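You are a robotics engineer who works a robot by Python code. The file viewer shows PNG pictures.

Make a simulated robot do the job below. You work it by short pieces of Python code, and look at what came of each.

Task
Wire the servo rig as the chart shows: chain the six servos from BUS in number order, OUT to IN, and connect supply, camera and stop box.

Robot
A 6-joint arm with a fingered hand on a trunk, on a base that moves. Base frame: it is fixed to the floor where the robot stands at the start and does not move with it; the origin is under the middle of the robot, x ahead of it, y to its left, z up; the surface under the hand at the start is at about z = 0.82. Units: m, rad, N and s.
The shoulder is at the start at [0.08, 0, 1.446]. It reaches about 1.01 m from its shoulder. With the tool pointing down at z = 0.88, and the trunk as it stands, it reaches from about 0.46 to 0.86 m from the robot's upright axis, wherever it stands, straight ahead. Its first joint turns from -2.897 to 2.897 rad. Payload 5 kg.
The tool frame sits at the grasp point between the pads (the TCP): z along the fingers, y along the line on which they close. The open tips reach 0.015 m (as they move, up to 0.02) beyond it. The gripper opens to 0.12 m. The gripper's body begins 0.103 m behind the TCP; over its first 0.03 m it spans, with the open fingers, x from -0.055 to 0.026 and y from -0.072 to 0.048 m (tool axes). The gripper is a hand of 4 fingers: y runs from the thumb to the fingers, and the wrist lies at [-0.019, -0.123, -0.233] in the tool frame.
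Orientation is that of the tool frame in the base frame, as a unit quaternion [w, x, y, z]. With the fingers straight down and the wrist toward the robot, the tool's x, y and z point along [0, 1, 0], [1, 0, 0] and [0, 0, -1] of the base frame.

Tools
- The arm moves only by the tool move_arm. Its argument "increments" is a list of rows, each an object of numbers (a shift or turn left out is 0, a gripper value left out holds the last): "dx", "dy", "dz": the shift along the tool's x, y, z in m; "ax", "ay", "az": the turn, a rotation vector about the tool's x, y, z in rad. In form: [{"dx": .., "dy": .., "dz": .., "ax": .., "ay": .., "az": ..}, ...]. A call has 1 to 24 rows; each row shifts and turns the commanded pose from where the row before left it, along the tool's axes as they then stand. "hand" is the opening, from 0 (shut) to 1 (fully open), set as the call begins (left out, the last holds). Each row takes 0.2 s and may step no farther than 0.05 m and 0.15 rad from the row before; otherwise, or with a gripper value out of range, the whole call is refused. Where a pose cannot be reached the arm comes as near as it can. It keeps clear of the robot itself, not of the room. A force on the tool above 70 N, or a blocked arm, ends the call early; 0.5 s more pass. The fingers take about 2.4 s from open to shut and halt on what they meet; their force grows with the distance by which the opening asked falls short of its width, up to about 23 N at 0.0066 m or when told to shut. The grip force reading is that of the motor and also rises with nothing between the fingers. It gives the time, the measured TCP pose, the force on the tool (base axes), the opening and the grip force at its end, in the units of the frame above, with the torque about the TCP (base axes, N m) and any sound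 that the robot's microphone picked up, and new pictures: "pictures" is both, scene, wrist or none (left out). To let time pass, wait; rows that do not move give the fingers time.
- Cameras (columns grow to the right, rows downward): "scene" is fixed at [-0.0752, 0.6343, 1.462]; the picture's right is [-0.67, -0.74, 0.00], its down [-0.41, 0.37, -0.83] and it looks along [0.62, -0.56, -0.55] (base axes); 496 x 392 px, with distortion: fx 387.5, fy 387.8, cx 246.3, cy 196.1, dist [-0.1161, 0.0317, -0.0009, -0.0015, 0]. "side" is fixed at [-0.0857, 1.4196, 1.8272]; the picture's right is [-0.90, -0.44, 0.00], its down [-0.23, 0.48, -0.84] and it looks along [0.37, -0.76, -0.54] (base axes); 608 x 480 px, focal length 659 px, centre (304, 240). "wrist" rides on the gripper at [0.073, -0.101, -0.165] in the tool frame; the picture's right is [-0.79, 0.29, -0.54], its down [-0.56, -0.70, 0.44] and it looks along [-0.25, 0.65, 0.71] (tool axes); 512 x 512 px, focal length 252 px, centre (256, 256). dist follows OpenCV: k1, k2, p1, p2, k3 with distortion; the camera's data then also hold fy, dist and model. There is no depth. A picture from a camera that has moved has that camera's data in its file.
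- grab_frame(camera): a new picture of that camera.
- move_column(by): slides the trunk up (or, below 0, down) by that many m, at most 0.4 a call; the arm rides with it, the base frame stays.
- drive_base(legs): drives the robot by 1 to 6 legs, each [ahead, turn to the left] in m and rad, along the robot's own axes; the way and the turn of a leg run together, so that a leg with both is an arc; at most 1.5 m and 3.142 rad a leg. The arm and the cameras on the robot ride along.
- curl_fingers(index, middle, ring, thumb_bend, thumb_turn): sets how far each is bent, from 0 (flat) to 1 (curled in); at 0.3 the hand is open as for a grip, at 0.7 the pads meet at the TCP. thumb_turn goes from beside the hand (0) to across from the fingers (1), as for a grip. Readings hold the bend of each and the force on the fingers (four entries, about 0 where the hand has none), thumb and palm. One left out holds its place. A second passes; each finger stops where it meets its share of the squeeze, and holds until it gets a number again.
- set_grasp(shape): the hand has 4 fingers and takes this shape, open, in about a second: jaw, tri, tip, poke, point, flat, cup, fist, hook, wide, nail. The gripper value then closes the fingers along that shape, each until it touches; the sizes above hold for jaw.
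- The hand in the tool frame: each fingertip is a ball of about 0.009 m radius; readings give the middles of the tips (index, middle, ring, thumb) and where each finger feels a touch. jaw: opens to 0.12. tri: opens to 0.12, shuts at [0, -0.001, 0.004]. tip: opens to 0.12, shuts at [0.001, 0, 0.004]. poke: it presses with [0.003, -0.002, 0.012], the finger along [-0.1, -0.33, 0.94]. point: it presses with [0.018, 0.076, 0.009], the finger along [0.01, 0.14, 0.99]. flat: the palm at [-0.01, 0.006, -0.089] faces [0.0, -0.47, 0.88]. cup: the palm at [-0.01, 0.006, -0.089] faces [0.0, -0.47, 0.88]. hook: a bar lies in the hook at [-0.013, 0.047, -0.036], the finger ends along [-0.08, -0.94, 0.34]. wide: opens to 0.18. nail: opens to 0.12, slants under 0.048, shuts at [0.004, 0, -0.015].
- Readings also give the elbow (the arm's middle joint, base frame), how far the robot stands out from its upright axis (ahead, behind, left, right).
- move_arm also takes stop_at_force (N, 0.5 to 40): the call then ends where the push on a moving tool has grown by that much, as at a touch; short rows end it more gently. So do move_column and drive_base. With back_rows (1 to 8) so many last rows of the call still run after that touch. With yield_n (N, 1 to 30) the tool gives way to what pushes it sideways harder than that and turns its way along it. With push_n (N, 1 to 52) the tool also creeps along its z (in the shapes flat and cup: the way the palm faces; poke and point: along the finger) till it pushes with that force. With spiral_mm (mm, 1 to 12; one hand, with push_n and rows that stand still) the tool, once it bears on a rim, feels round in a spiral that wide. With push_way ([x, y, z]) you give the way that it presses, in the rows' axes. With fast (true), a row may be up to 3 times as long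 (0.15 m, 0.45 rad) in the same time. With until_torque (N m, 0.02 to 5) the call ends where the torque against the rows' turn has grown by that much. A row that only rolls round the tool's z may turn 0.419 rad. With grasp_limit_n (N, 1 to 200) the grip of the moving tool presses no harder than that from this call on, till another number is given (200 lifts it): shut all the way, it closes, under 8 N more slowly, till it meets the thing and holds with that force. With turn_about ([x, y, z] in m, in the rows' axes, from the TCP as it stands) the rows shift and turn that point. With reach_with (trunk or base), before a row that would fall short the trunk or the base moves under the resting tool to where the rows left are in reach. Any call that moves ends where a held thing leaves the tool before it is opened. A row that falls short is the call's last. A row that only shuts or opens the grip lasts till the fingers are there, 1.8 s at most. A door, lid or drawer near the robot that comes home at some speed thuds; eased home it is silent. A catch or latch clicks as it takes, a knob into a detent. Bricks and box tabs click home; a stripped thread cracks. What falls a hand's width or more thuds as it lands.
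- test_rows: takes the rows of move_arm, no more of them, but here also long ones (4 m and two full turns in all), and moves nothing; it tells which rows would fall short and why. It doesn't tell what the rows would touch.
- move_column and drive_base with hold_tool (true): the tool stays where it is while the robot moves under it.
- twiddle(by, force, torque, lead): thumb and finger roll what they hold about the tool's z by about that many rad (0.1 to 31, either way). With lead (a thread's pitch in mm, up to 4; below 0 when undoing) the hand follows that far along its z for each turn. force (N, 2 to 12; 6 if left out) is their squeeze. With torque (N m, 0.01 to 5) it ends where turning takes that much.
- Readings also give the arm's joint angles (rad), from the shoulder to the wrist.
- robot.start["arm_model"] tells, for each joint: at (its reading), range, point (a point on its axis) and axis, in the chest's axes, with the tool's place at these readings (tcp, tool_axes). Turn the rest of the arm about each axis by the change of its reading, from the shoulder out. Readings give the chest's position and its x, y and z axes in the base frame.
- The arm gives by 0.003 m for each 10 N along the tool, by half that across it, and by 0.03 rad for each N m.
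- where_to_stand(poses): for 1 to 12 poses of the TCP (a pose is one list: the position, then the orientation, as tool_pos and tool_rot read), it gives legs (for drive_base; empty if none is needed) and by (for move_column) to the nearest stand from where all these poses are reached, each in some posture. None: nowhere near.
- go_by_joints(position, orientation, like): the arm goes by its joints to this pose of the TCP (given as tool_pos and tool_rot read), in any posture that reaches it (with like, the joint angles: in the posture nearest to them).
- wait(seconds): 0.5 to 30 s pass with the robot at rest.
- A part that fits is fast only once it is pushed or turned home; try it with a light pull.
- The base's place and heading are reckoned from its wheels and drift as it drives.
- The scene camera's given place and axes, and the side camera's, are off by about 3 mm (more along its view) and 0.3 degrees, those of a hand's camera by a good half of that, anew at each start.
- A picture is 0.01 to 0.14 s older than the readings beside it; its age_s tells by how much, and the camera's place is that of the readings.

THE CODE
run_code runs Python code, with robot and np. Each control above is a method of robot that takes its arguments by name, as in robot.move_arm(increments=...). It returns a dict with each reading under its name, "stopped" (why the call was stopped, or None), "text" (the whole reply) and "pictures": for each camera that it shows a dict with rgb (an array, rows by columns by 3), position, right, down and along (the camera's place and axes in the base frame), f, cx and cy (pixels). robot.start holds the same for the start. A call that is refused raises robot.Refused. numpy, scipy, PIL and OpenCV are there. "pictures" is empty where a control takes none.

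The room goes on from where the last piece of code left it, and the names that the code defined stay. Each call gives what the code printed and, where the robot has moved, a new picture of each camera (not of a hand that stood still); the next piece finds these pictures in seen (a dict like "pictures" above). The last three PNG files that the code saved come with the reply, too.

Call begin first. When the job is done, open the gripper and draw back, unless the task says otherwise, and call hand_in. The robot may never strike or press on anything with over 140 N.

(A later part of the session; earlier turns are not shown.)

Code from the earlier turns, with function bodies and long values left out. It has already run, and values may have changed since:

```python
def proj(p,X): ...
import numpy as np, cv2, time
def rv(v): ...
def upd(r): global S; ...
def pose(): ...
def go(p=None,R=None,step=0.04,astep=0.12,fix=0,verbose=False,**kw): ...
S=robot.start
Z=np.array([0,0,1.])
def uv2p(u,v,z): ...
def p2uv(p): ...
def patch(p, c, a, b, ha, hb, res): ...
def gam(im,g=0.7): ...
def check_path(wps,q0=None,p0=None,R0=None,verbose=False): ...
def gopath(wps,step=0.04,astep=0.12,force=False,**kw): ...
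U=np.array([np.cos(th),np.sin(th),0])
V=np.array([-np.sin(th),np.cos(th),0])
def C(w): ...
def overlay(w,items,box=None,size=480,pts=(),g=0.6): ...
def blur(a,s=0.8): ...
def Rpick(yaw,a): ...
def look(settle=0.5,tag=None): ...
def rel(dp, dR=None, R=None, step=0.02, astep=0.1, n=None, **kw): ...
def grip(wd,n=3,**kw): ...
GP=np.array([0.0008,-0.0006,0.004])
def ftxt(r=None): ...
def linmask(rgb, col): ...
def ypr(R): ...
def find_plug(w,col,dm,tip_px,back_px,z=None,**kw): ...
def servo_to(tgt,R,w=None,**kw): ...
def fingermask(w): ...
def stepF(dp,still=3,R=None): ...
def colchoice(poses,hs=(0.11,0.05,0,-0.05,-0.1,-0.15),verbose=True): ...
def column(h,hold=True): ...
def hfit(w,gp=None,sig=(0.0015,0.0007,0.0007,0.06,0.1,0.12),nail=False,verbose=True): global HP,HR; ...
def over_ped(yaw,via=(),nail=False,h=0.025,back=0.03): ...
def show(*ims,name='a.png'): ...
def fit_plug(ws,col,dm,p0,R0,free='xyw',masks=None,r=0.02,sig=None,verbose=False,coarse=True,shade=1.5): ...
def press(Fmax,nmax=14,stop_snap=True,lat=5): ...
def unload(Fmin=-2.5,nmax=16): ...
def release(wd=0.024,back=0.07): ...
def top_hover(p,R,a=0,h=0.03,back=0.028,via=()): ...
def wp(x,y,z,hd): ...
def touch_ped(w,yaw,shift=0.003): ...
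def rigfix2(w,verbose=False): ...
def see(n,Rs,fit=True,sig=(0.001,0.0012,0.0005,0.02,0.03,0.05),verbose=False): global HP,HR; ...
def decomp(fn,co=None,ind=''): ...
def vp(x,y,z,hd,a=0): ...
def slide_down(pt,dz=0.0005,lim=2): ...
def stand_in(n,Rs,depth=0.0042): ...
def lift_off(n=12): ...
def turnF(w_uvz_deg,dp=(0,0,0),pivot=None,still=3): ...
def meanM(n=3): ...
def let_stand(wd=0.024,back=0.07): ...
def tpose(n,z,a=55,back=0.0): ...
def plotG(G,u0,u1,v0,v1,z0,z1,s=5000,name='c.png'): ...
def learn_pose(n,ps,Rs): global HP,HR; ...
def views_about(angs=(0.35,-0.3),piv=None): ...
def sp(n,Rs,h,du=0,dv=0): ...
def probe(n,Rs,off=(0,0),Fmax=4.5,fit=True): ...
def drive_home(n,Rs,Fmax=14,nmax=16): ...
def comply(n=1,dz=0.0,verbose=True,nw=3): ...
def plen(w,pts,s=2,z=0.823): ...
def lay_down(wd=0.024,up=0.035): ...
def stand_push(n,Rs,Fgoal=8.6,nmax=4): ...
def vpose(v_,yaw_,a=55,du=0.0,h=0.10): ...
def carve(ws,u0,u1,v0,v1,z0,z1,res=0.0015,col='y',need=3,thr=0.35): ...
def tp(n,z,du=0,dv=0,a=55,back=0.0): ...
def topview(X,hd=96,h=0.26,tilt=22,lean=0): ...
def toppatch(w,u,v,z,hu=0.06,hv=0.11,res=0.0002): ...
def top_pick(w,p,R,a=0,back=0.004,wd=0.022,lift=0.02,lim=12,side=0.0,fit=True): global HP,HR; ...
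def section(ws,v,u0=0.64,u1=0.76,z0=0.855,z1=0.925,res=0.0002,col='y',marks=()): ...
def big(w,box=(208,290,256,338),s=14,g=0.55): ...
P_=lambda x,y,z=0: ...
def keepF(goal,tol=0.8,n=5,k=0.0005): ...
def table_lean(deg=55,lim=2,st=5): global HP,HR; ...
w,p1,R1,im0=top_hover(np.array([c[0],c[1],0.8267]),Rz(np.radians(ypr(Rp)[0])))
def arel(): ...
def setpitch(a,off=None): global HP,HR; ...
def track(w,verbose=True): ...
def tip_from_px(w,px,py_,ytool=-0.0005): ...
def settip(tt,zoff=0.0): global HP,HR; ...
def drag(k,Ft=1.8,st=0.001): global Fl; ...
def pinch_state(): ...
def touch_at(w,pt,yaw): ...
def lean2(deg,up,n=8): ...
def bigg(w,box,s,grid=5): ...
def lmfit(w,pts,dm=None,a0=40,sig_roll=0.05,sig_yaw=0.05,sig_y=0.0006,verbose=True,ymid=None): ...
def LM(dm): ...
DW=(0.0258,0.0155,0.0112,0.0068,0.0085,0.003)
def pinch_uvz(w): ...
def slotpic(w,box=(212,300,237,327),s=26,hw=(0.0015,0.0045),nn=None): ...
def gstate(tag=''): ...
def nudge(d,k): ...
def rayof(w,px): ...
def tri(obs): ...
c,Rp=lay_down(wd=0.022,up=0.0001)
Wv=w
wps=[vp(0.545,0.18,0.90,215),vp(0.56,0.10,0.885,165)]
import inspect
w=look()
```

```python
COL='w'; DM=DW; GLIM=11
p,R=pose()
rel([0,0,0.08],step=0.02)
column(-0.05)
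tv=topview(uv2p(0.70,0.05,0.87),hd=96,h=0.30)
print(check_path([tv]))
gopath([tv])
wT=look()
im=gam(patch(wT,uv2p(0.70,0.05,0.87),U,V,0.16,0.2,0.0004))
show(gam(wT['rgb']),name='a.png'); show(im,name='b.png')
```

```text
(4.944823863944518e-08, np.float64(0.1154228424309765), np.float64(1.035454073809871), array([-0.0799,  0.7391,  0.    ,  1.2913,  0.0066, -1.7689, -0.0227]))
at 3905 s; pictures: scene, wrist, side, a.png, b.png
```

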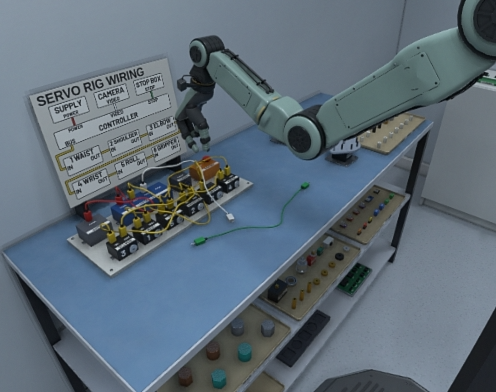

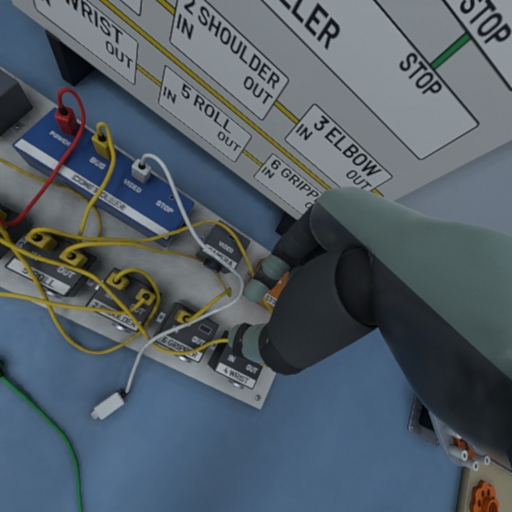

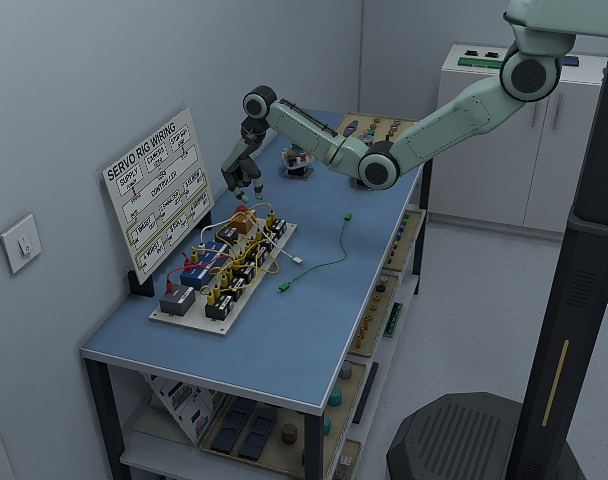

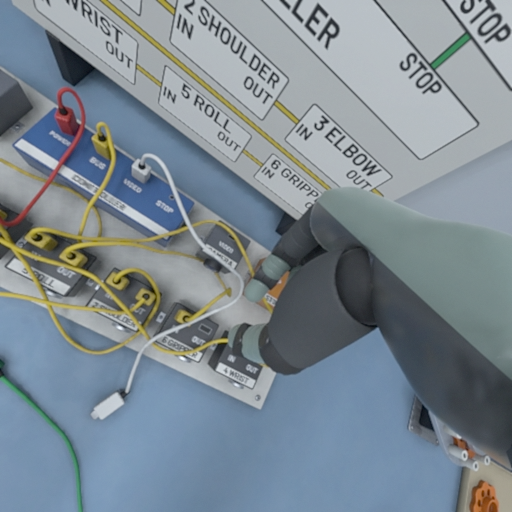

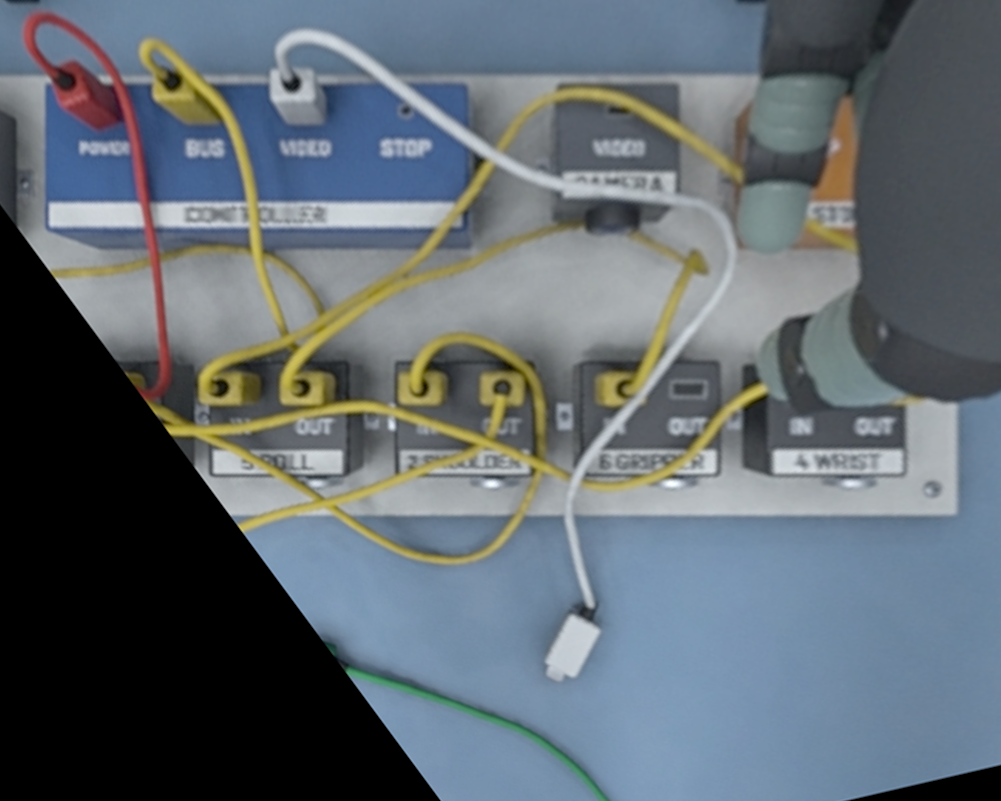

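```python
print(U,V)
pW,RW,c=find_plug(wT,'w',DW,(93,416),(122,397),masks=[fingermask(wT)])
print(pW,ypr(RW),c)
im0=overlay(wT,[(pW,RW,DW)],size=360)
column(0.05)
hdW=ypr(RW)[0]
w,p1,R1,im=top_hover(pW,RW,via=[vp(0.62,0.06,0.99,130),vp(0.58,0.08,0.93,hdW)])
show(im0,im,gam(w['rgb']))
```

```text
[0.9914 0.1309 0.    ] [-0.1309  0.9914  0.    ]
Traceback (most recent call last):
  File "code437", line 2, in <module>
    pW,RW,c=find_plug(wT,'w',DW,(93,416),(122,397),masks=[fingermask(wT)])
            ~~~~~~~~~^^^^^^^^^^^^^^^^^^^^^^^^^^^^^^^^^^^^^^^^^^^^^^^^^^^^^
  File "code2", line 24, in onz
    d=ray(p,u,v); return p['position']+d*(z-p['position'][2])/d[2]
TypeError: 'numpy.ndarray' object is not callable
at 3905 s; pictures: none, as the robot has not moved
```

```python
decomp(rayof); decomp(proj); decomp(tri)
print(wT.keys())
```

```text
def rayof (w, px)
  d=((((np.array(w['right'])*(px[0]-w['cx']))/w['f'])+((np.array(w['down'])*(px[1]-w['cy']))/w['f']))+np.array(w['along'])); return (np.array(w['position']),unit(d));
def proj (p, X)
  X=np.asarray(X,float); d=(X-p['position']); x=(d@p['right']); y=(d@p['down']); z=(d@p['along']); z=np.where((z<0.0001),0.0001,z); x=(x/z); y=(y/z); if(('dist' in p))FALSE>L402; if(p['dist'])NONE>L402; _=p['dist']; k1=_0; k2=_1; p1=_2; p2=_3; k3=_4; r2=((x*x)+(y*y)); rr=(((1+(k1*r2))+(k2*(r2**2)))+(k3*(r2**3))); y=(((y*rr)+(p1*(r2+((2*y)*y))))+(((2*p2)*x)*y)); x=(((x*rr)+(((2*p1)*x)*y))+(p2*(r2+((2*x)*x)))); L402: return np.stack([((p['f']*x)+p['cx']),((p.get('fy',p['f'])*y)+p['cy'])],-1);
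def tri (obs)
  A=np.zeros((3, 3)); b=np.zeros(3); L90: for(obs)>L236; _=it; w_=_0; px=_1; _=rayof(w_,px); o=_0; d=_1; P=(np.eye(3)-np.outer(d,d)); A=(A+=P); b=(b+=(P@o)); >L90; L236: return np.linalg.solve(A,b);
dict_keys(['position', 'right', 'down', 'along', 'f', 'cx', 'cy', 'age_s', 'rgb', 'tag', 'tool', 'q'])
at 3905 s; pictures: none, as the robot has not moved
```

```python
def onz(p,u,v,z):
    o,d=rayof(p,(u,v)); return o+d*(z-o[2])/d[2]
pW,RW,c=find_plug(wT,'w',DW,(93,416),(122,397),masks=[fingermask(wT)])
print(pW,ypr(RW),c)
im0=overlay(wT,[(pW,RW,DW)],size=360)
column(0.05)
hdW=ypr(RW)[0]
w,p1,R1,im=top_hover(pW,RW,via=[vp(0.62,0.06,0.99,130),vp(0.58,0.08,0.93,hdW)])
show(im0,im,gam(w['rgb']))
```

```text
[0.5802 0.094  0.8266] [161.8855  -0.       0.    ] 45.370416816421915
plug [0.5782 0.0951 0.8266] [159.4  -0.    0. ] moved 2.2 cost 106
at 3911 s; pictures: scene, wrist, side, a.png
```

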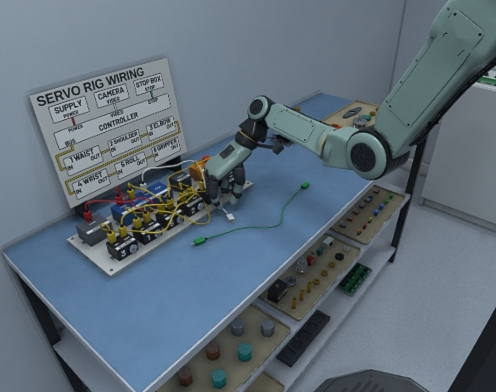

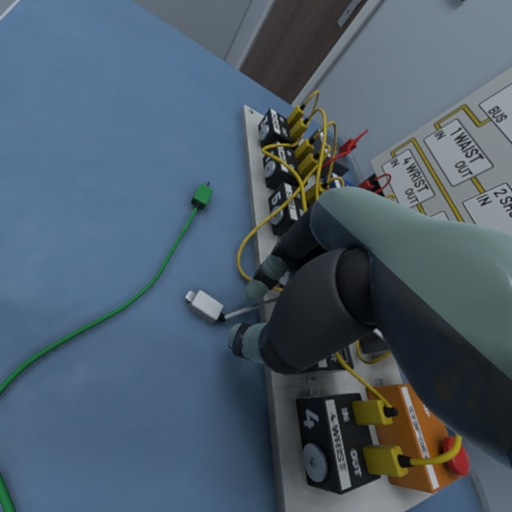

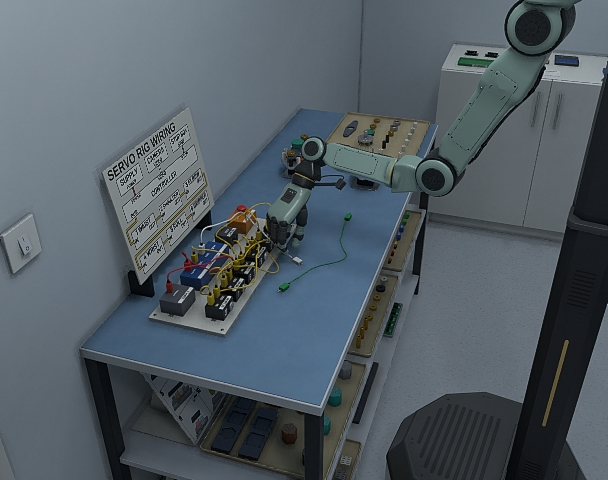

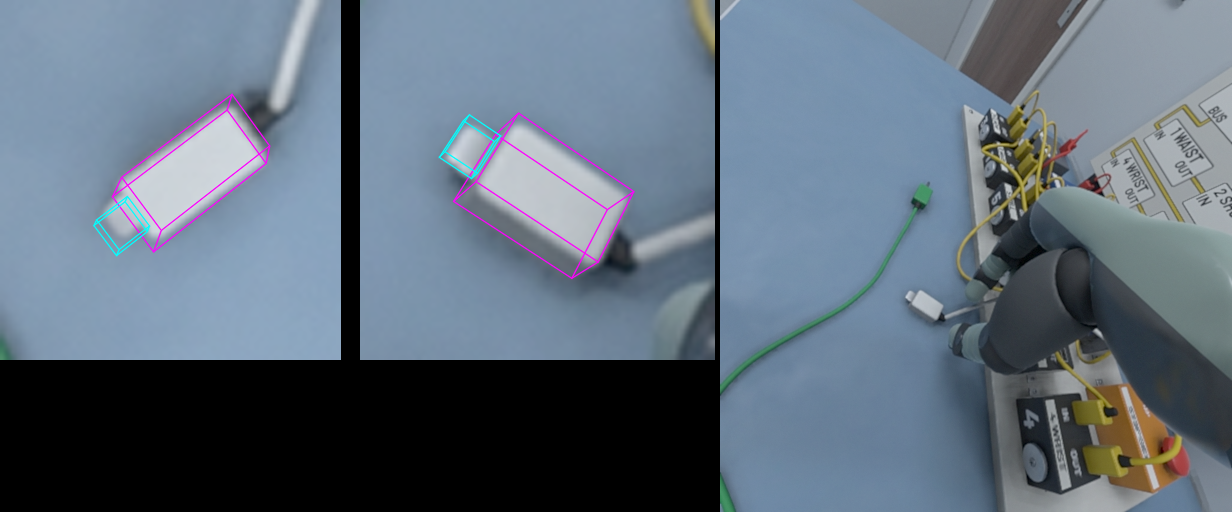

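```python
w,im=top_pick(w,p1,R1,back=0.002,fit=False,lift=0.025,lim=11)
gstate()
show(im,gam(w['rgb']))
```

```text
plug centre from pinch [ 2.6 -0.6 -5.6] pinch height 11.2 ff [2.3, 0.0, 0.1, 0.1, 0.3, 0.0]
t 3924.2 pos [0.5814, 0.0952, 0.8608] F [-0.15, -0.1, -0.38] M [0.0, -0.01, 0.01] w 0.0096 gf 11.0 ff [10.4, 0.1, 0.0, 0.1, 10.6, 0.0] tips [0.0018, 0.0158, 0.0056] [0.0007, -0.0154, 0.0034] touch [[0.0017, 0.0079, 0.0059], None, None, [0.0005, -0.0076, 0.0043]] stop None []
 w 0.0096 gf 11.0 ff 10.4/10.6 tips 31.3 idx [-0.1 -7.9  0.3] thb [-0.2  7.8  0.9] sep 15.6
at 3924 s; pictures: scene, wrist, side, a.png
```

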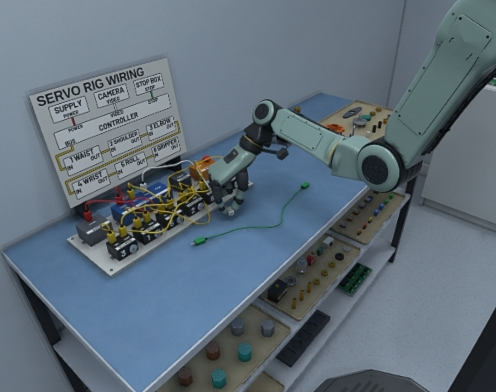

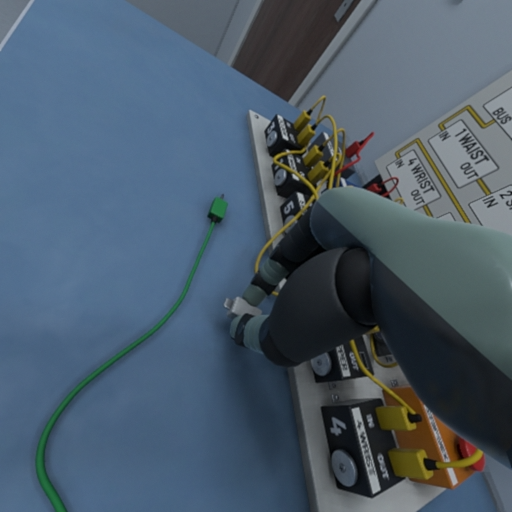

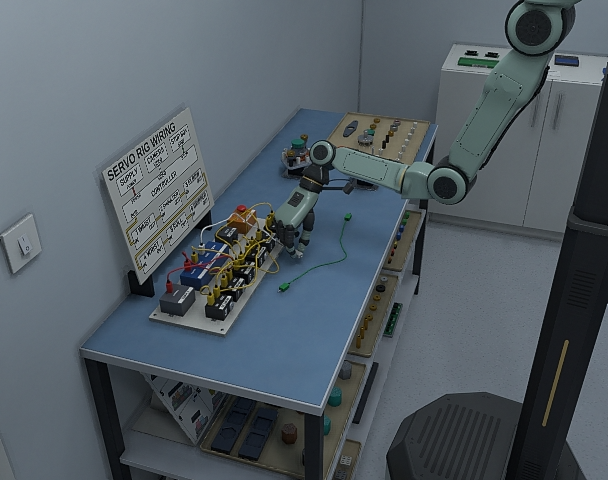

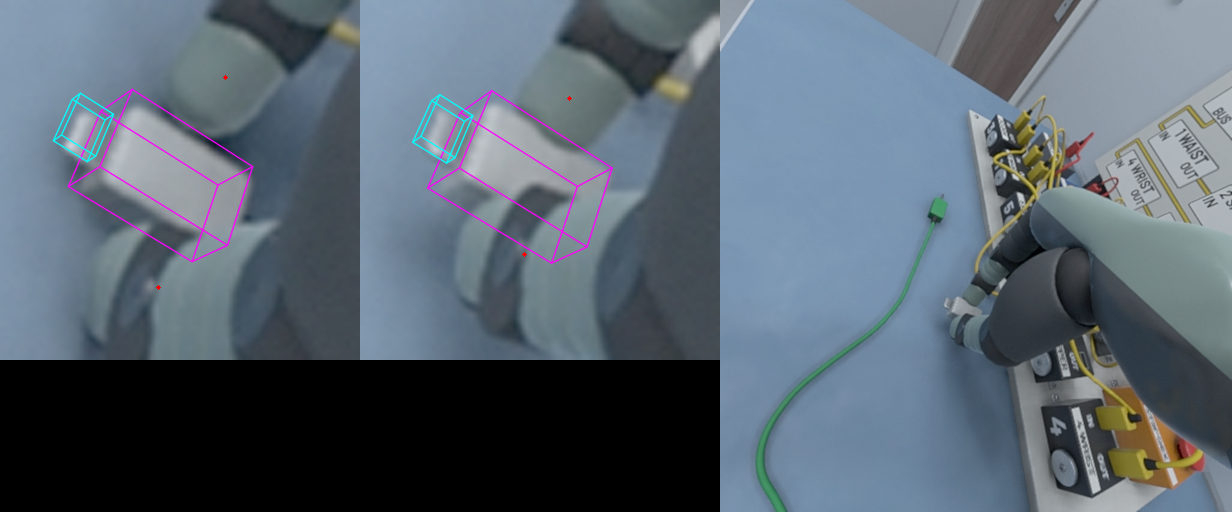

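```python
gopath([wp(0.56,0.10,0.91,160),wp(0.55,0.15,0.97,160),wp(0.53,0.28,0.97,160)],step=0.015)
ftxt()
gopath([wp(0.515,0.29,0.86,160)],step=0.012,stop_at_force=3)
w=look(); ftxt()
```

```text
t 3928.6 pos [0.5333, 0.2787, 0.9798] F [1.0, 0.2, -0.6] M [0.01, 0.02, 0.03] w 0.0097 gf 11.3 ff [10.5, 0.0, 0.1, 0.1, 10.3, 0.0] tips [0.0018, 0.0158, 0.0056] [0.0007, -0.0154, 0.0034] touch [[0.0018, 0.0079, 0.005], None, None, [0.001, -0.007, 0.0046]] stop None []
t 3934.1 pos [0.5188, 0.2889, 0.8693] F [-0.26, -0.17, 0.09] M [0.0, -0.03, -0.03] w 0.0095 gf 10.8 ff [10.4, 0.0, 0.1, 0.0, 10.4, 0.0] tips [0.0018, 0.0158, 0.0056] [0.0005, -0.0154, 0.0036] touch [[0.0017, 0.0087, 0.0052], None, None, [0.0011, -0.0083, 0.0038]] stop None []
at 3934 s; pictures: scene, wrist, side
```

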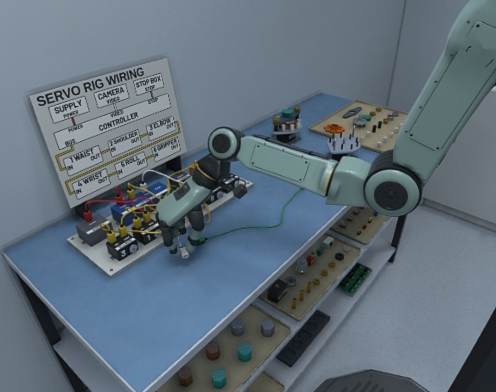

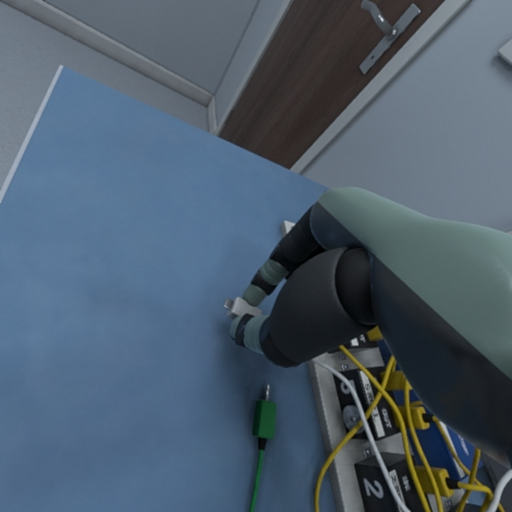

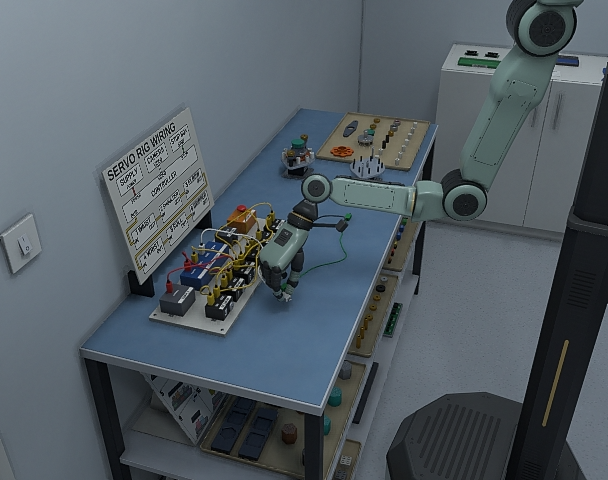

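```python
cW,RW=lay_down(up=0.04)
print(cW,ypr(RW),pose()[0])
rel([0,0,0.06],step=0.02)
column(-0.05)
tv=topview(uv2p(0.70,0.08,0.87),hd=96,h=0.30)
gopath([vp(0.58,0.2,1.0,120),tv])
wT=look()
im=gam(patch(wT,uv2p(0.68,0.1,0.87),U,V,0.18,0.2,0.0004))
show(im,name='b.png')
```

```text
[0.5151 0.2902 0.8265] [159.9671  -0.0584  -0.1772] [0.5162 0.2882 0.8754]
at 3949 s; pictures: scene, wrist, side, b.png
```

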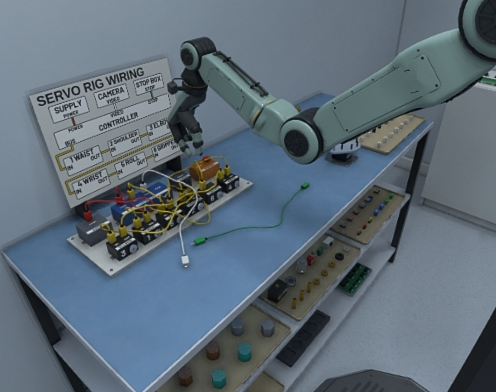

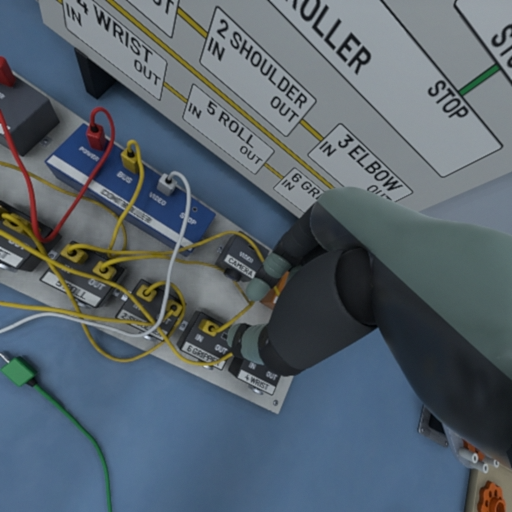

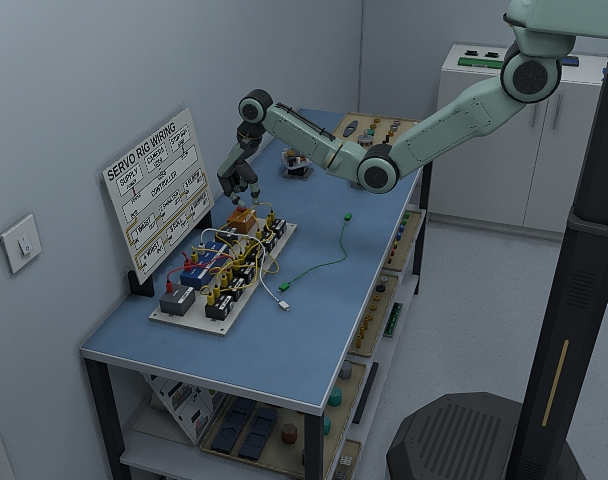

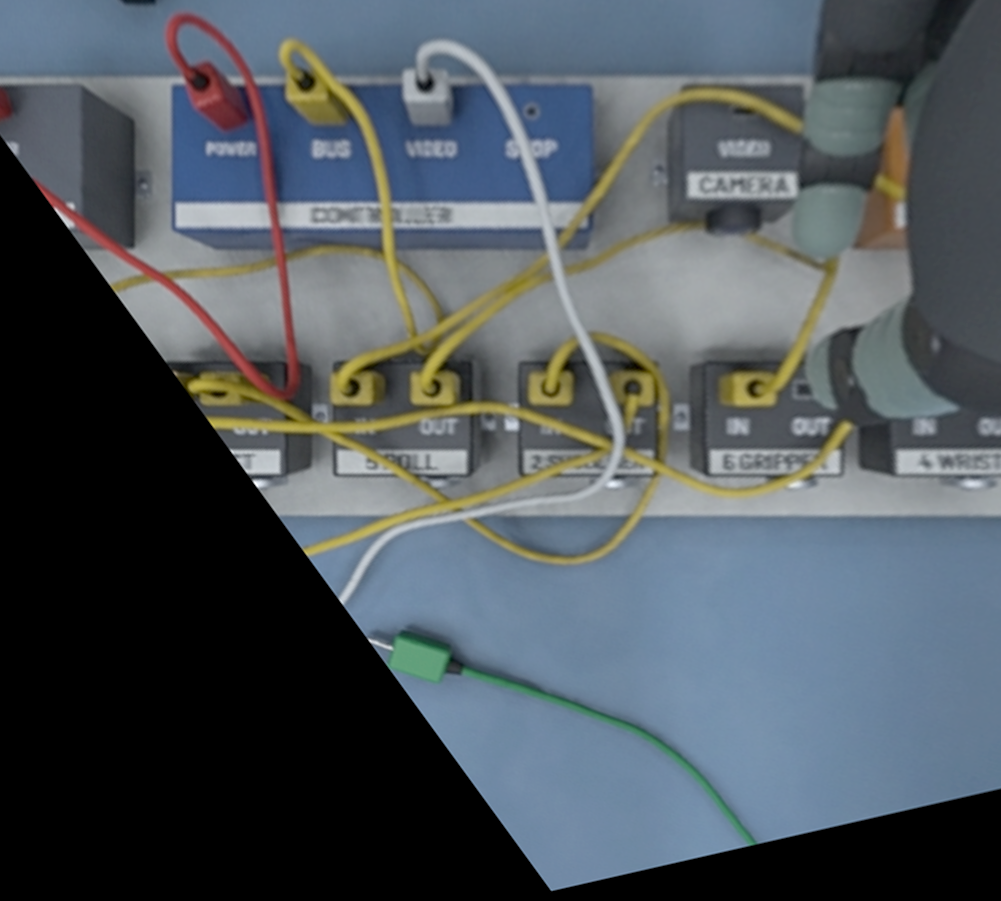

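```python
column(-0.10)
views=[wT]
for v_ in (-0.02,-0.10):
    tv=topview(uv2p(0.74,v_,0.87),hd=96,h=0.29)
    gopath([tv]); views.append(look())
ims=[gam(patch(w_,uv2p(0.76,-0.01,0.88),U,V,0.10,0.13,0.0004)) for w_ in views[1:]]
show(*ims,name='b.png')
s=section(views,-0.036,u0=0.74,u1=0.85,z0=0.85,z1=0.93)
s2=section(views,0.045,u0=0.74,u1=0.85,z0=0.85,z1=0.93)
print(type(s))
```

```text
<class 'numpy.ndarray'>
at 3954 s; pictures: scene, wrist, side, b.png
```

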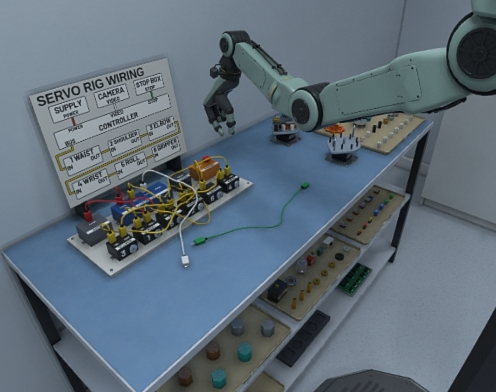

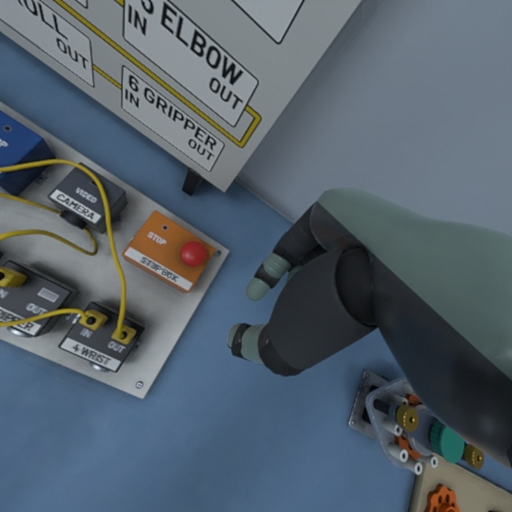

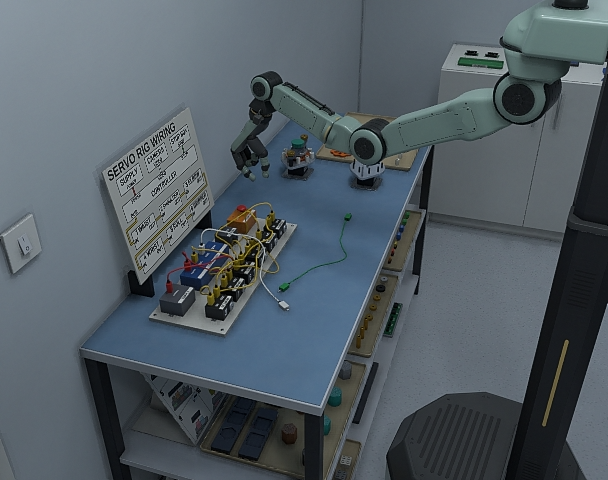

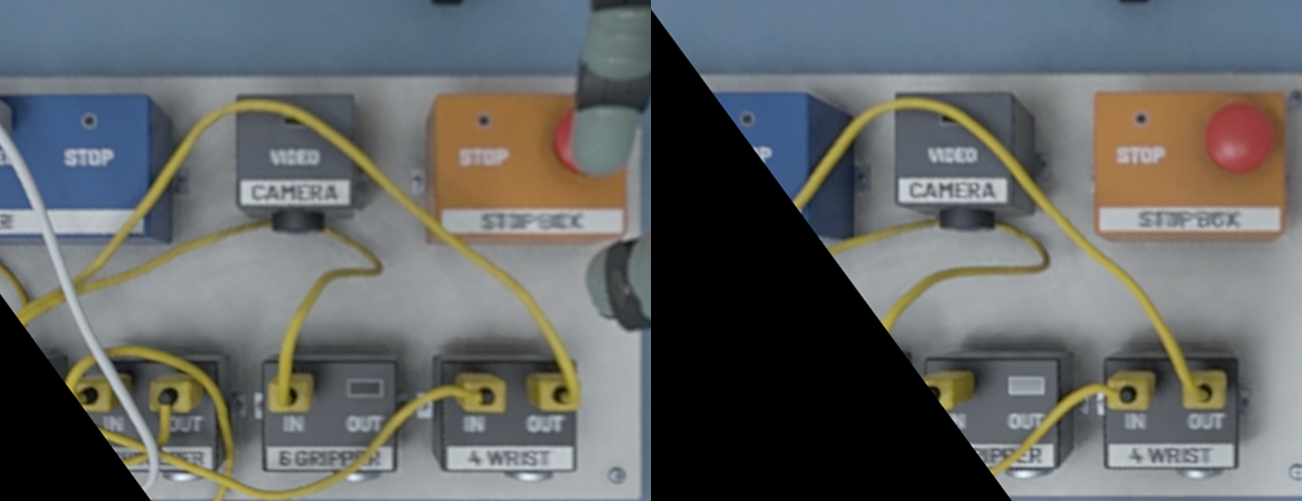

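```python
from scipy import ndimage as ndi
def cord3d(w0,ptsP,others,col='y',zs=np.arange(0.84,0.96,0.0005)):
    out=[]
    Ms=[blur(linmask(w_['rgb'],col),0.8) for w_ in others]
    for P in ptsP:
        o=w0['position']; d=P-o
        X=o+d[None]*((zs-o[2])/d[2])[:,None]
        sc=np.zeros(len(zs))
        for w_,M in zip(others,Ms):
            px=proj(w_,X); sc+=ndi.map_coordinates(M,[px[:,1],px[:,0]],order=1)
        k=np.argmax(sc); m=(sc>0.8*sc[k])&(abs(zs-zs[k])<0.015)
        Xb=(X[m]*sc[m,None]).sum(0)/sc[m].sum()
        out.append(Xb); print(p2uv(Xb).round(4),'sc %.2f'%sc[k],'span %.1f'%(m.sum()*0.5))
    return np.array(out)
pp=[(130,225),(165,175),(200,125),(255,104),(300,120),(350,153),(390,190),(430,225),(480,261),(520,295),(550,345)]
P=[uv2p(0.76+(250-y)*0.0004,-0.01+(325-x)*0.0004,0.88) for x,y in pp]
Y4=cord3d(views[1],P,[views[2],views[0]],zs=np.arange(0.86,0.95,0.0005))
print(S['fingertips'],GP)
decomp(Rpick)
```

```text
[0.7706 0.0696 0.875 ] sc 0.81 span 12.5
[0.7908 0.0551 0.8757] sc 1.82 span 13.0
[0.8117 0.0414 0.8735] sc 1.78 span 15.5
[0.8187 0.0181 0.879 ] sc 1.75 span 30.5
[0.8152 0.0009 0.8678] sc 1.00 span 16.5
[ 0.7991 -0.02    0.8785] sc 0.97 span 10.5
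[ 0.7823 -0.0354  0.8903] sc 0.99 span 11.0
[ 0.7678 -0.0498  0.8995] sc 0.89 span 8.5
[ 0.7537 -0.0662  0.9113] sc 0.90 span 9.0
[ 0.7416 -0.0791  0.9163] sc 0.90 span 7.0
[ 0.7242 -0.0896  0.9163] sc 0.99 span 9.0
[[0.0015, 0.0215, 0.0054], [-0.0114, -0.0053, -0.0565], [-0.0328, -0.0081, -0.0659], [0.0, -0.0223, 0.0028]] [ 0.0008 -0.0006  0.004 ]
def Rpick (yaw, a)
  d=np.array([np.cos(yaw),np.sin(yaw),0]); z=((-Z*np.cos(a))+(d*np.sin(a))); x=((d*np.cos(a))+(Z*np.sin(a))); return np.array([x,np.cross(z,x),z]).T;
at 3954 s; pictures: none, as the robot has not moved
```

```python
PY=uv2p(0.786,-0.0315,0.8875)
a=vp(*(PY+Z*0.10),70); b=vp(*(PY+Z*0.03),49)
print(colchoice([b,vp(*PY,49),vp(*uv2p(0.745,-0.04,0.86),100)]))
column(-0.03)
print(check_path([a,b]))
grip(0.014,3)
gopath([a,b],step=0.02)
w=look(); ftxt()
def marks(w,pts,box,s=6):
    im=cv2.resize(gam(w['rgb'][box[1]:box[3],box[0]:box[2]]),None,fx=s,fy=s,interpolation=cv2.INTER_CUBIC)
    for X in pts:
        px=proj(w,X); cv2.circle(im,(int((px[0]-box[0]+0.5)*s),int((px[1]-box[1]+0.5)*s)),3,(255,0,255),-1)
    return im
show(marks(w,list(Y4)+[PY],(170,240,330,400),5))
```

```text
0.11 [ 0.29 -0.09  0.48]
0.05 [0.58 0.46 0.72]
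0 [0.67 0.65 0.71]
-0.05 [0.55 0.62 0.72]
-0.1 [0.44 0.51 0.68]
-0.15 [0.34 0.4  0.55]
0
(1.9236378028622344e-08, np.float64(0.23426205391606336), np.float64(1.097352689604239), array([-0.2245,  0.6407,  0.    ,  1.1798, -0.5135, -1.4237,  0.9125]))
t 3961.4 pos [0.7809, 0.0729, 0.9209] F [-0.05, 0.19, 0.04] M [0.02, -0.05, 0.01] w 0.0167 gf 0.0 ff [0.1, 0.1, 0.1, 0.0, 0.1, 0.1] tips [0.0018, 0.0159, 0.0051] [0.0003, -0.0173, 0.0031] touch None stop None []
at 3961 s; pictures: scene, wrist, side, a.png
```

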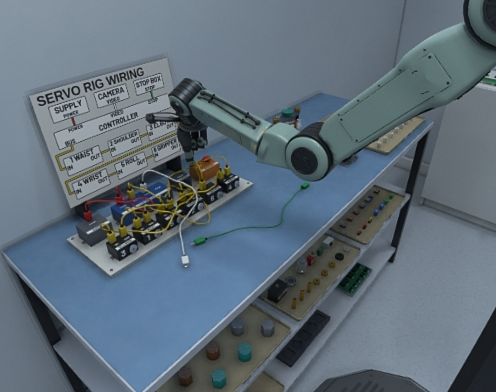

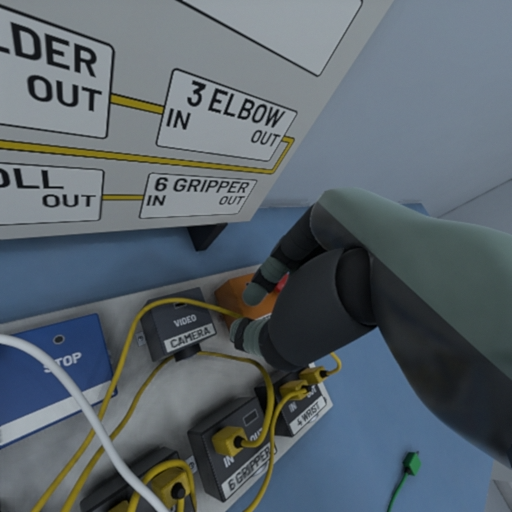

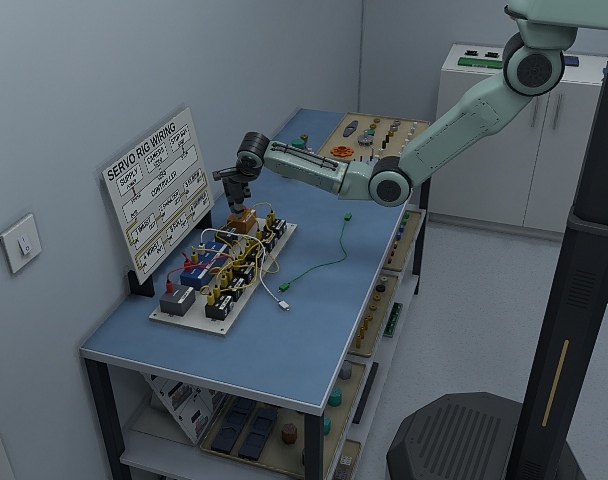

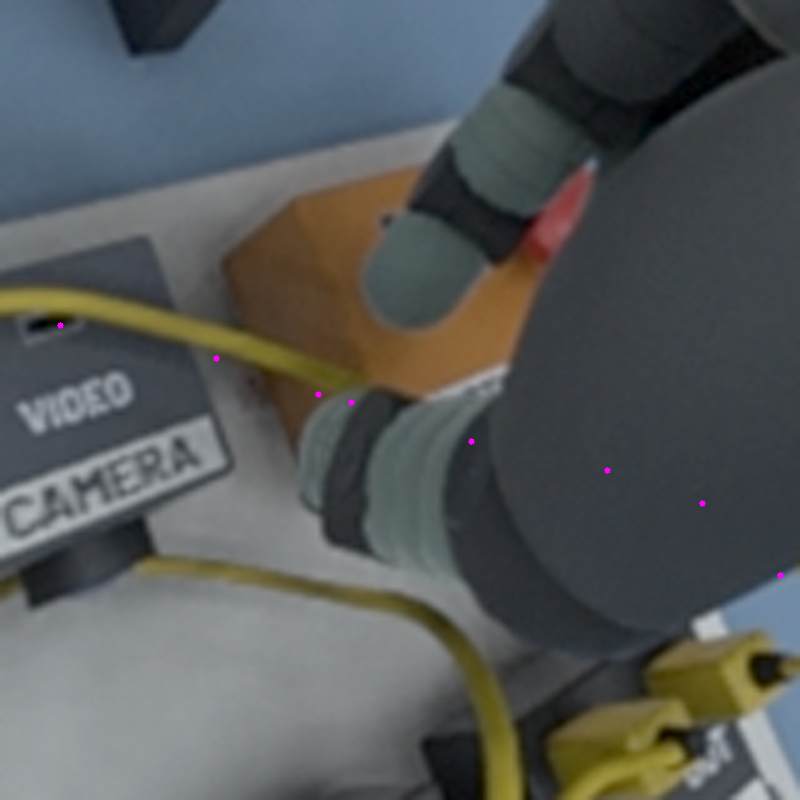

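```python
w2,k=rigfix2(w,verbose=True)
print(k,(w2['position']-w['position'])*1000)
v1,k1=rigfix2(views[1],verbose=False); print(k1,(v1['position']-views[1]['position'])*1000)
pp2=[(255,104),(300,120),(350,153),(370,171),(380,181),(390,190)]
P=[uv2p(0.76+(250-y)*0.0004,-0.01+(325-x)*0.0004,0.88) for x,y in pp2]
Y4b=cord3d(views[1],P,[w2],zs=np.arange(0.868,0.91,0.0005))
Y4c=cord3d(views[1],P,[w],zs=np.arange(0.868,0.91,0.0005))
```

```text
rigfix [('camV', 0.76)] [ 0.93 -0.84  0.47] 0.02
1 [ 0.9318 -0.8397  0.4724]
4 [ 2.2476 -0.3647  0.121 ]
[0.811  0.0145 0.906 ] sc 0.98 span 8.5
[ 0.8075 -0.0012  0.897 ] sc 0.97 span 9.5
[ 0.7942 -0.02    0.9016] sc 1.00 span 17.5
[ 0.7873 -0.0273  0.9025] sc 1.00 span 15.5
[ 0.7872 -0.0319  0.8822] sc 0.68 span 14.0
[ 0.7855 -0.0365  0.8707] sc 0.61 span 6.0
[0.8133 0.0155 0.898 ] sc 0.96 span 22.0
[ 0.8092 -0.0008  0.8907] sc 0.93 span 12.0
[ 0.795  -0.02    0.8974] sc 1.00 span 18.5
[ 0.7875 -0.0274  0.9015] sc 1.00 span 17.5
[ 0.7836 -0.031   0.9027] sc 0.82 span 15.5
[ 0.7793 -0.0343  0.9091] sc 0.69 span 2.5
at 3961 s; pictures: none, as the robot has not moved
```

```python
R_=Rpick(np.radians(70),0)@rv([np.radians(-18),0,0])
tgt=(uv2p(0.745,-0.045,0.975),R_)
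print(check_path([tgt]))
gopath([tgt],step=0.02)
w3=look(); w3,k=rigfix2(w3,verbose=True)
v2,k2=rigfix2(views[2],verbose=True)
vs=[v1,v2,w2,w3]
ss=[section(vs,v_,u0=0.75,u1=0.84,z0=0.86,z1=0.92,res=0.0002) for v_ in (0.002,-0.02,-0.03)]
show(*ss,name='b.png'); print(p2uv(w3['position']))
decomp(section)
```

```text
(5.1676421486544214e-14, np.float64(0.15419321705952949), np.float64(1.0393464866115387), array([-0.2033,  0.3339,  0.    ,  1.7067, -0.4791, -1.2001,  0.5258]))
rigfix [('6OUT', 0.97), ('camV', 0.83), ('boxS', 0.95)] [-0.61 -0.51  0.11] 0.23
rigfix [('camV', 0.75), ('boxS', 0.98)] [ 1.73 -0.48 -0.51] 0.1
[0.6525 0.0845 1.1008]
def section (ws, v, u0=0.64, u1=0.76, z0=0.855, z1=0.925, res=0.0002, col='y', marks=())
  us=np.arange(u0,u1,res); zs=np.arange(z1,z0,-res); _=np.meshgrid(us,zs); UU=_0; ZZ=_1; P=(((UU[(Ellipsis, None)]*U)+(v*V))+(ZZ[(Ellipsis, None)]*Z)); acc=[]; L216: for(ws)>L812; w_=it; d=(P-np.array(w_['position'])); zc=(d@np.array(w_['along'])); x=((((d@np.array(w_['right']))/zc)*w_['f'])+w_['cx']); y=((((d@np.array(w_['down']))/zc)*w_['f'])+w_['cy']); acc.append(cv2.remap(colmask(w_['rgb'],col).astype(np.float32),x.astype(np.float32),y.astype(np.float32),cv2.INTER_LINEAR)); >L216; L812: acc=np.array(acc); m=acc.mean(0); mn=acc.min(0); im=(np.stack([mn,(m**2),(m*0.6)],-1)*255).astype(np.uint8).copy(); L1174: for(np.arange((np.ceil((u0*100))/100),u1,0.01))>L1344; u=it; c=int(((u-u0)/res)); cv2.line(im,(c,0),(c,8),(255, 255, 255),1); cv2.putText(im,('%.2f'%u),((c-14),20),0,0.35,(255, 255, 255)); >L1174; L1344: np.arange((np.ceil((u0*100))/100),u1,0.01); L1444: for(np.arange((np.ceil((z0*100))/100),z1,0.01))>L1614; z=it; r=int(((z1-z)/res)); cv2.line(im,(0,r),(8,r),(255, 255, 255),1); cv2.putText(im,('%.2f'%z),(10,(r+4)),0,0.35,(255, 255, 255)); >L1444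; L1614: np.arange((np.ceil((z0*100))/100),z1,0.01); L1622: for(marks)>L1834; _=it; u=_0; z=_1; cv2.rectangle(im,(int((((u-0.00575)-u0)/res)),int((((z1-z)-0.0253)/res))),(int((((u+0.00575)-u0)/res)),int(((z1-z)/res))),(255, 80, 80),1); >L1622; L1834: return im;
at 3963 s; pictures: scene, wrist, side, b.png
```

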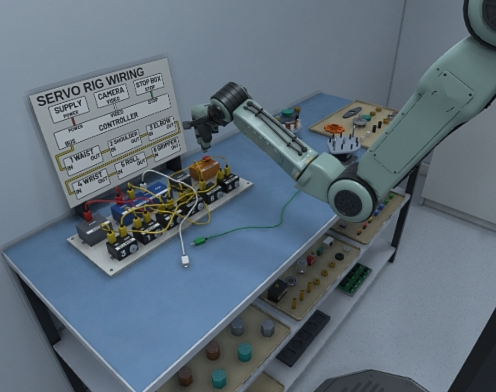

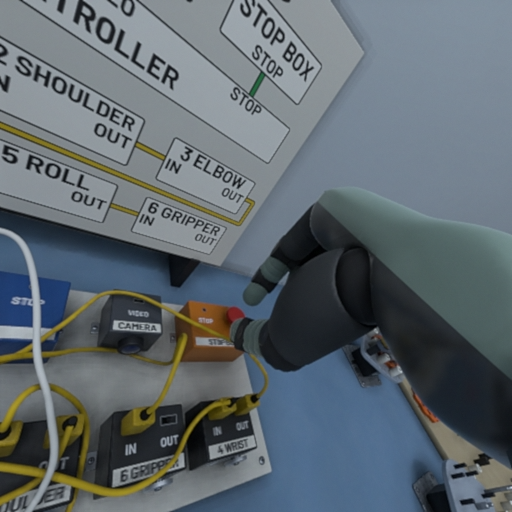

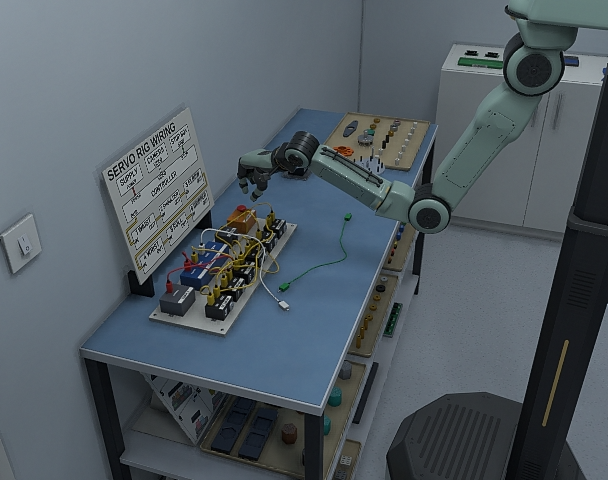

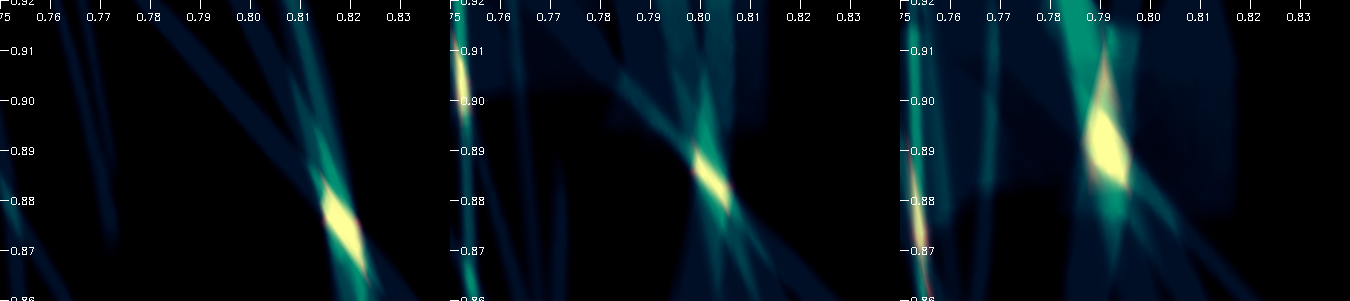

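```python
PY=uv2p(0.792,-0.030,0.888)
gopath([vp(*(PY+Z*0.05),52),vp(*(PY+Z*0.02),52)],step=0.015)
w=look(); w,k=rigfix2(w,verbose=True)
pinch_uvz(w)
t=vp(*(PY+Z*0.0),52)
servo_to(t[0],t[1],w,step=0.004,stop_at_force=2)
w=look(); w,k=rigfix2(w,verbose=True); print(pinch_uvz(w)); ftxt()
show(marks(w,[PY],(190,255,310,375),6))
```

```text
rigfix [('6OUT', 0.83), ('cS', 0.73), ('camV', 0.76)] [-0.04  0.18  0.94] 0.31
pinch [ -25.2 -157.8   37.9] line [ 0.728 -0.683 -0.056]
rigfix [('6OUT', 0.89), ('camV', 0.74)] [ 0.48 -0.07 -0.06] 0.14
pinch [ -23.9 -157.3   17.7] line [ 0.734 -0.677 -0.063]
[-0.0239 -0.1573  0.0177]
t 3967.6 pos [0.7882, 0.0729, 0.8916] F [-0.43, 0.12, 0.06] M [-0.01, -0.01, 0.01] w 0.0167 gf 0.0 ff [0.0, 0.0, 0.0, 0.1, 0.0, 0.0] tips [0.0018, 0.0159, 0.0051] [0.0003, -0.0173, 0.0031] touch None stop None []
at 3968 s; pictures: scene, wrist, side, a.png
```

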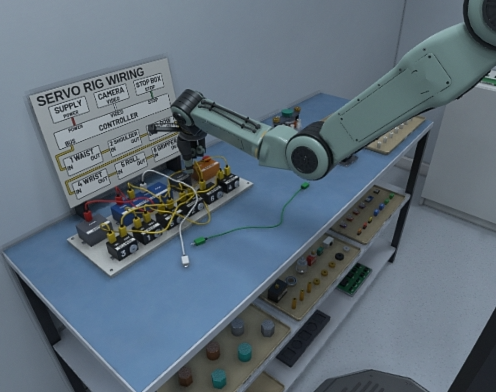

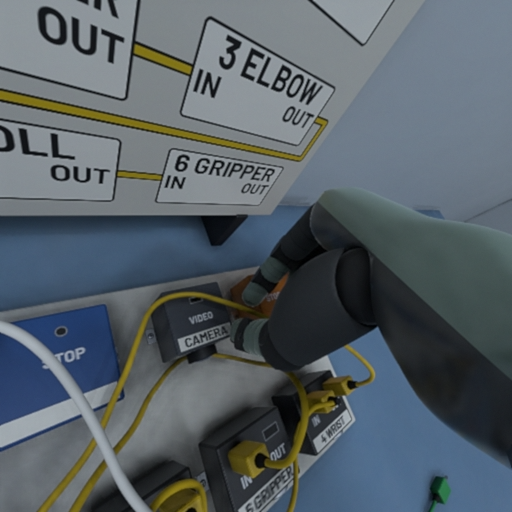

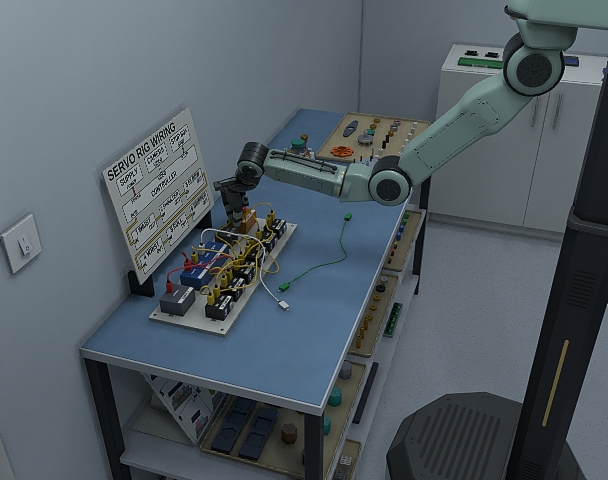

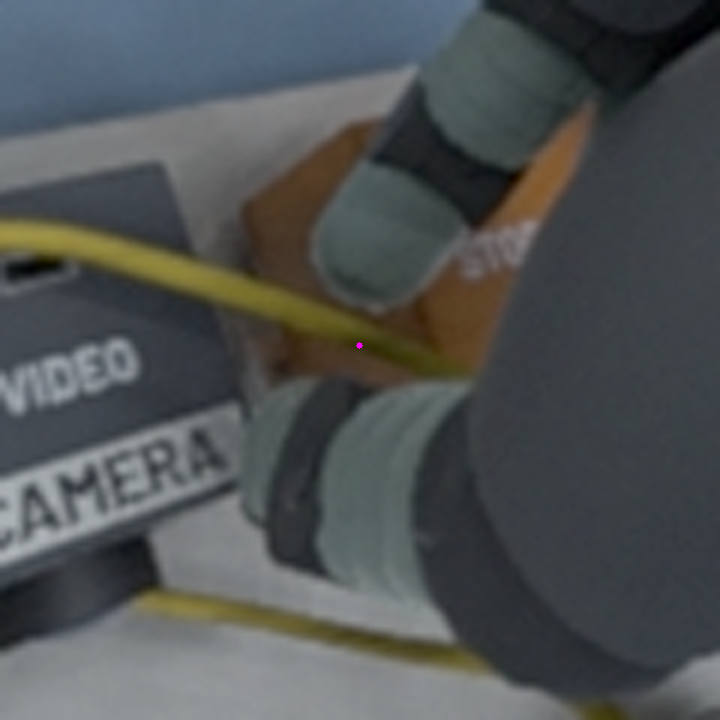

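```python
upd(robot.move_arm(increments=[{}]*8,hand=0,grasp_limit_n=3))
gstate('closed')
w=look(); a_=marks(w,[],(150,230,330,410),3)
t=vp(*uv2p(0.775,-0.035,0.892),62)
gopath([t],step=0.004,astep=0.05,stop_at_force=2.5)
gstate(); ftxt()
w=look(); show(a_,marks(w,[],(150,230,330,410),3))
```

```text
closed w 0.0000 gf 3.0 ff 0.1/0.0 tips 15.1
 w 0.0000 gf 2.9 ff 0.0/0.1 tips 15.1
t 3971.6 pos [0.7727, 0.0667, 0.8962] F [-0.3, 0.8, -0.4] M [-0.02, 0.0, -0.02] w 0.0 gf 2.9 ff [0.0, 0.0, 0.0, 0.0, 0.1, 0.0] tips [0.0029, 0.0057, 0.0053] [-0.0003, -0.009, 0.0045] touch None stop None []
at 3972 s; pictures: scene, wrist, side, a.png
```

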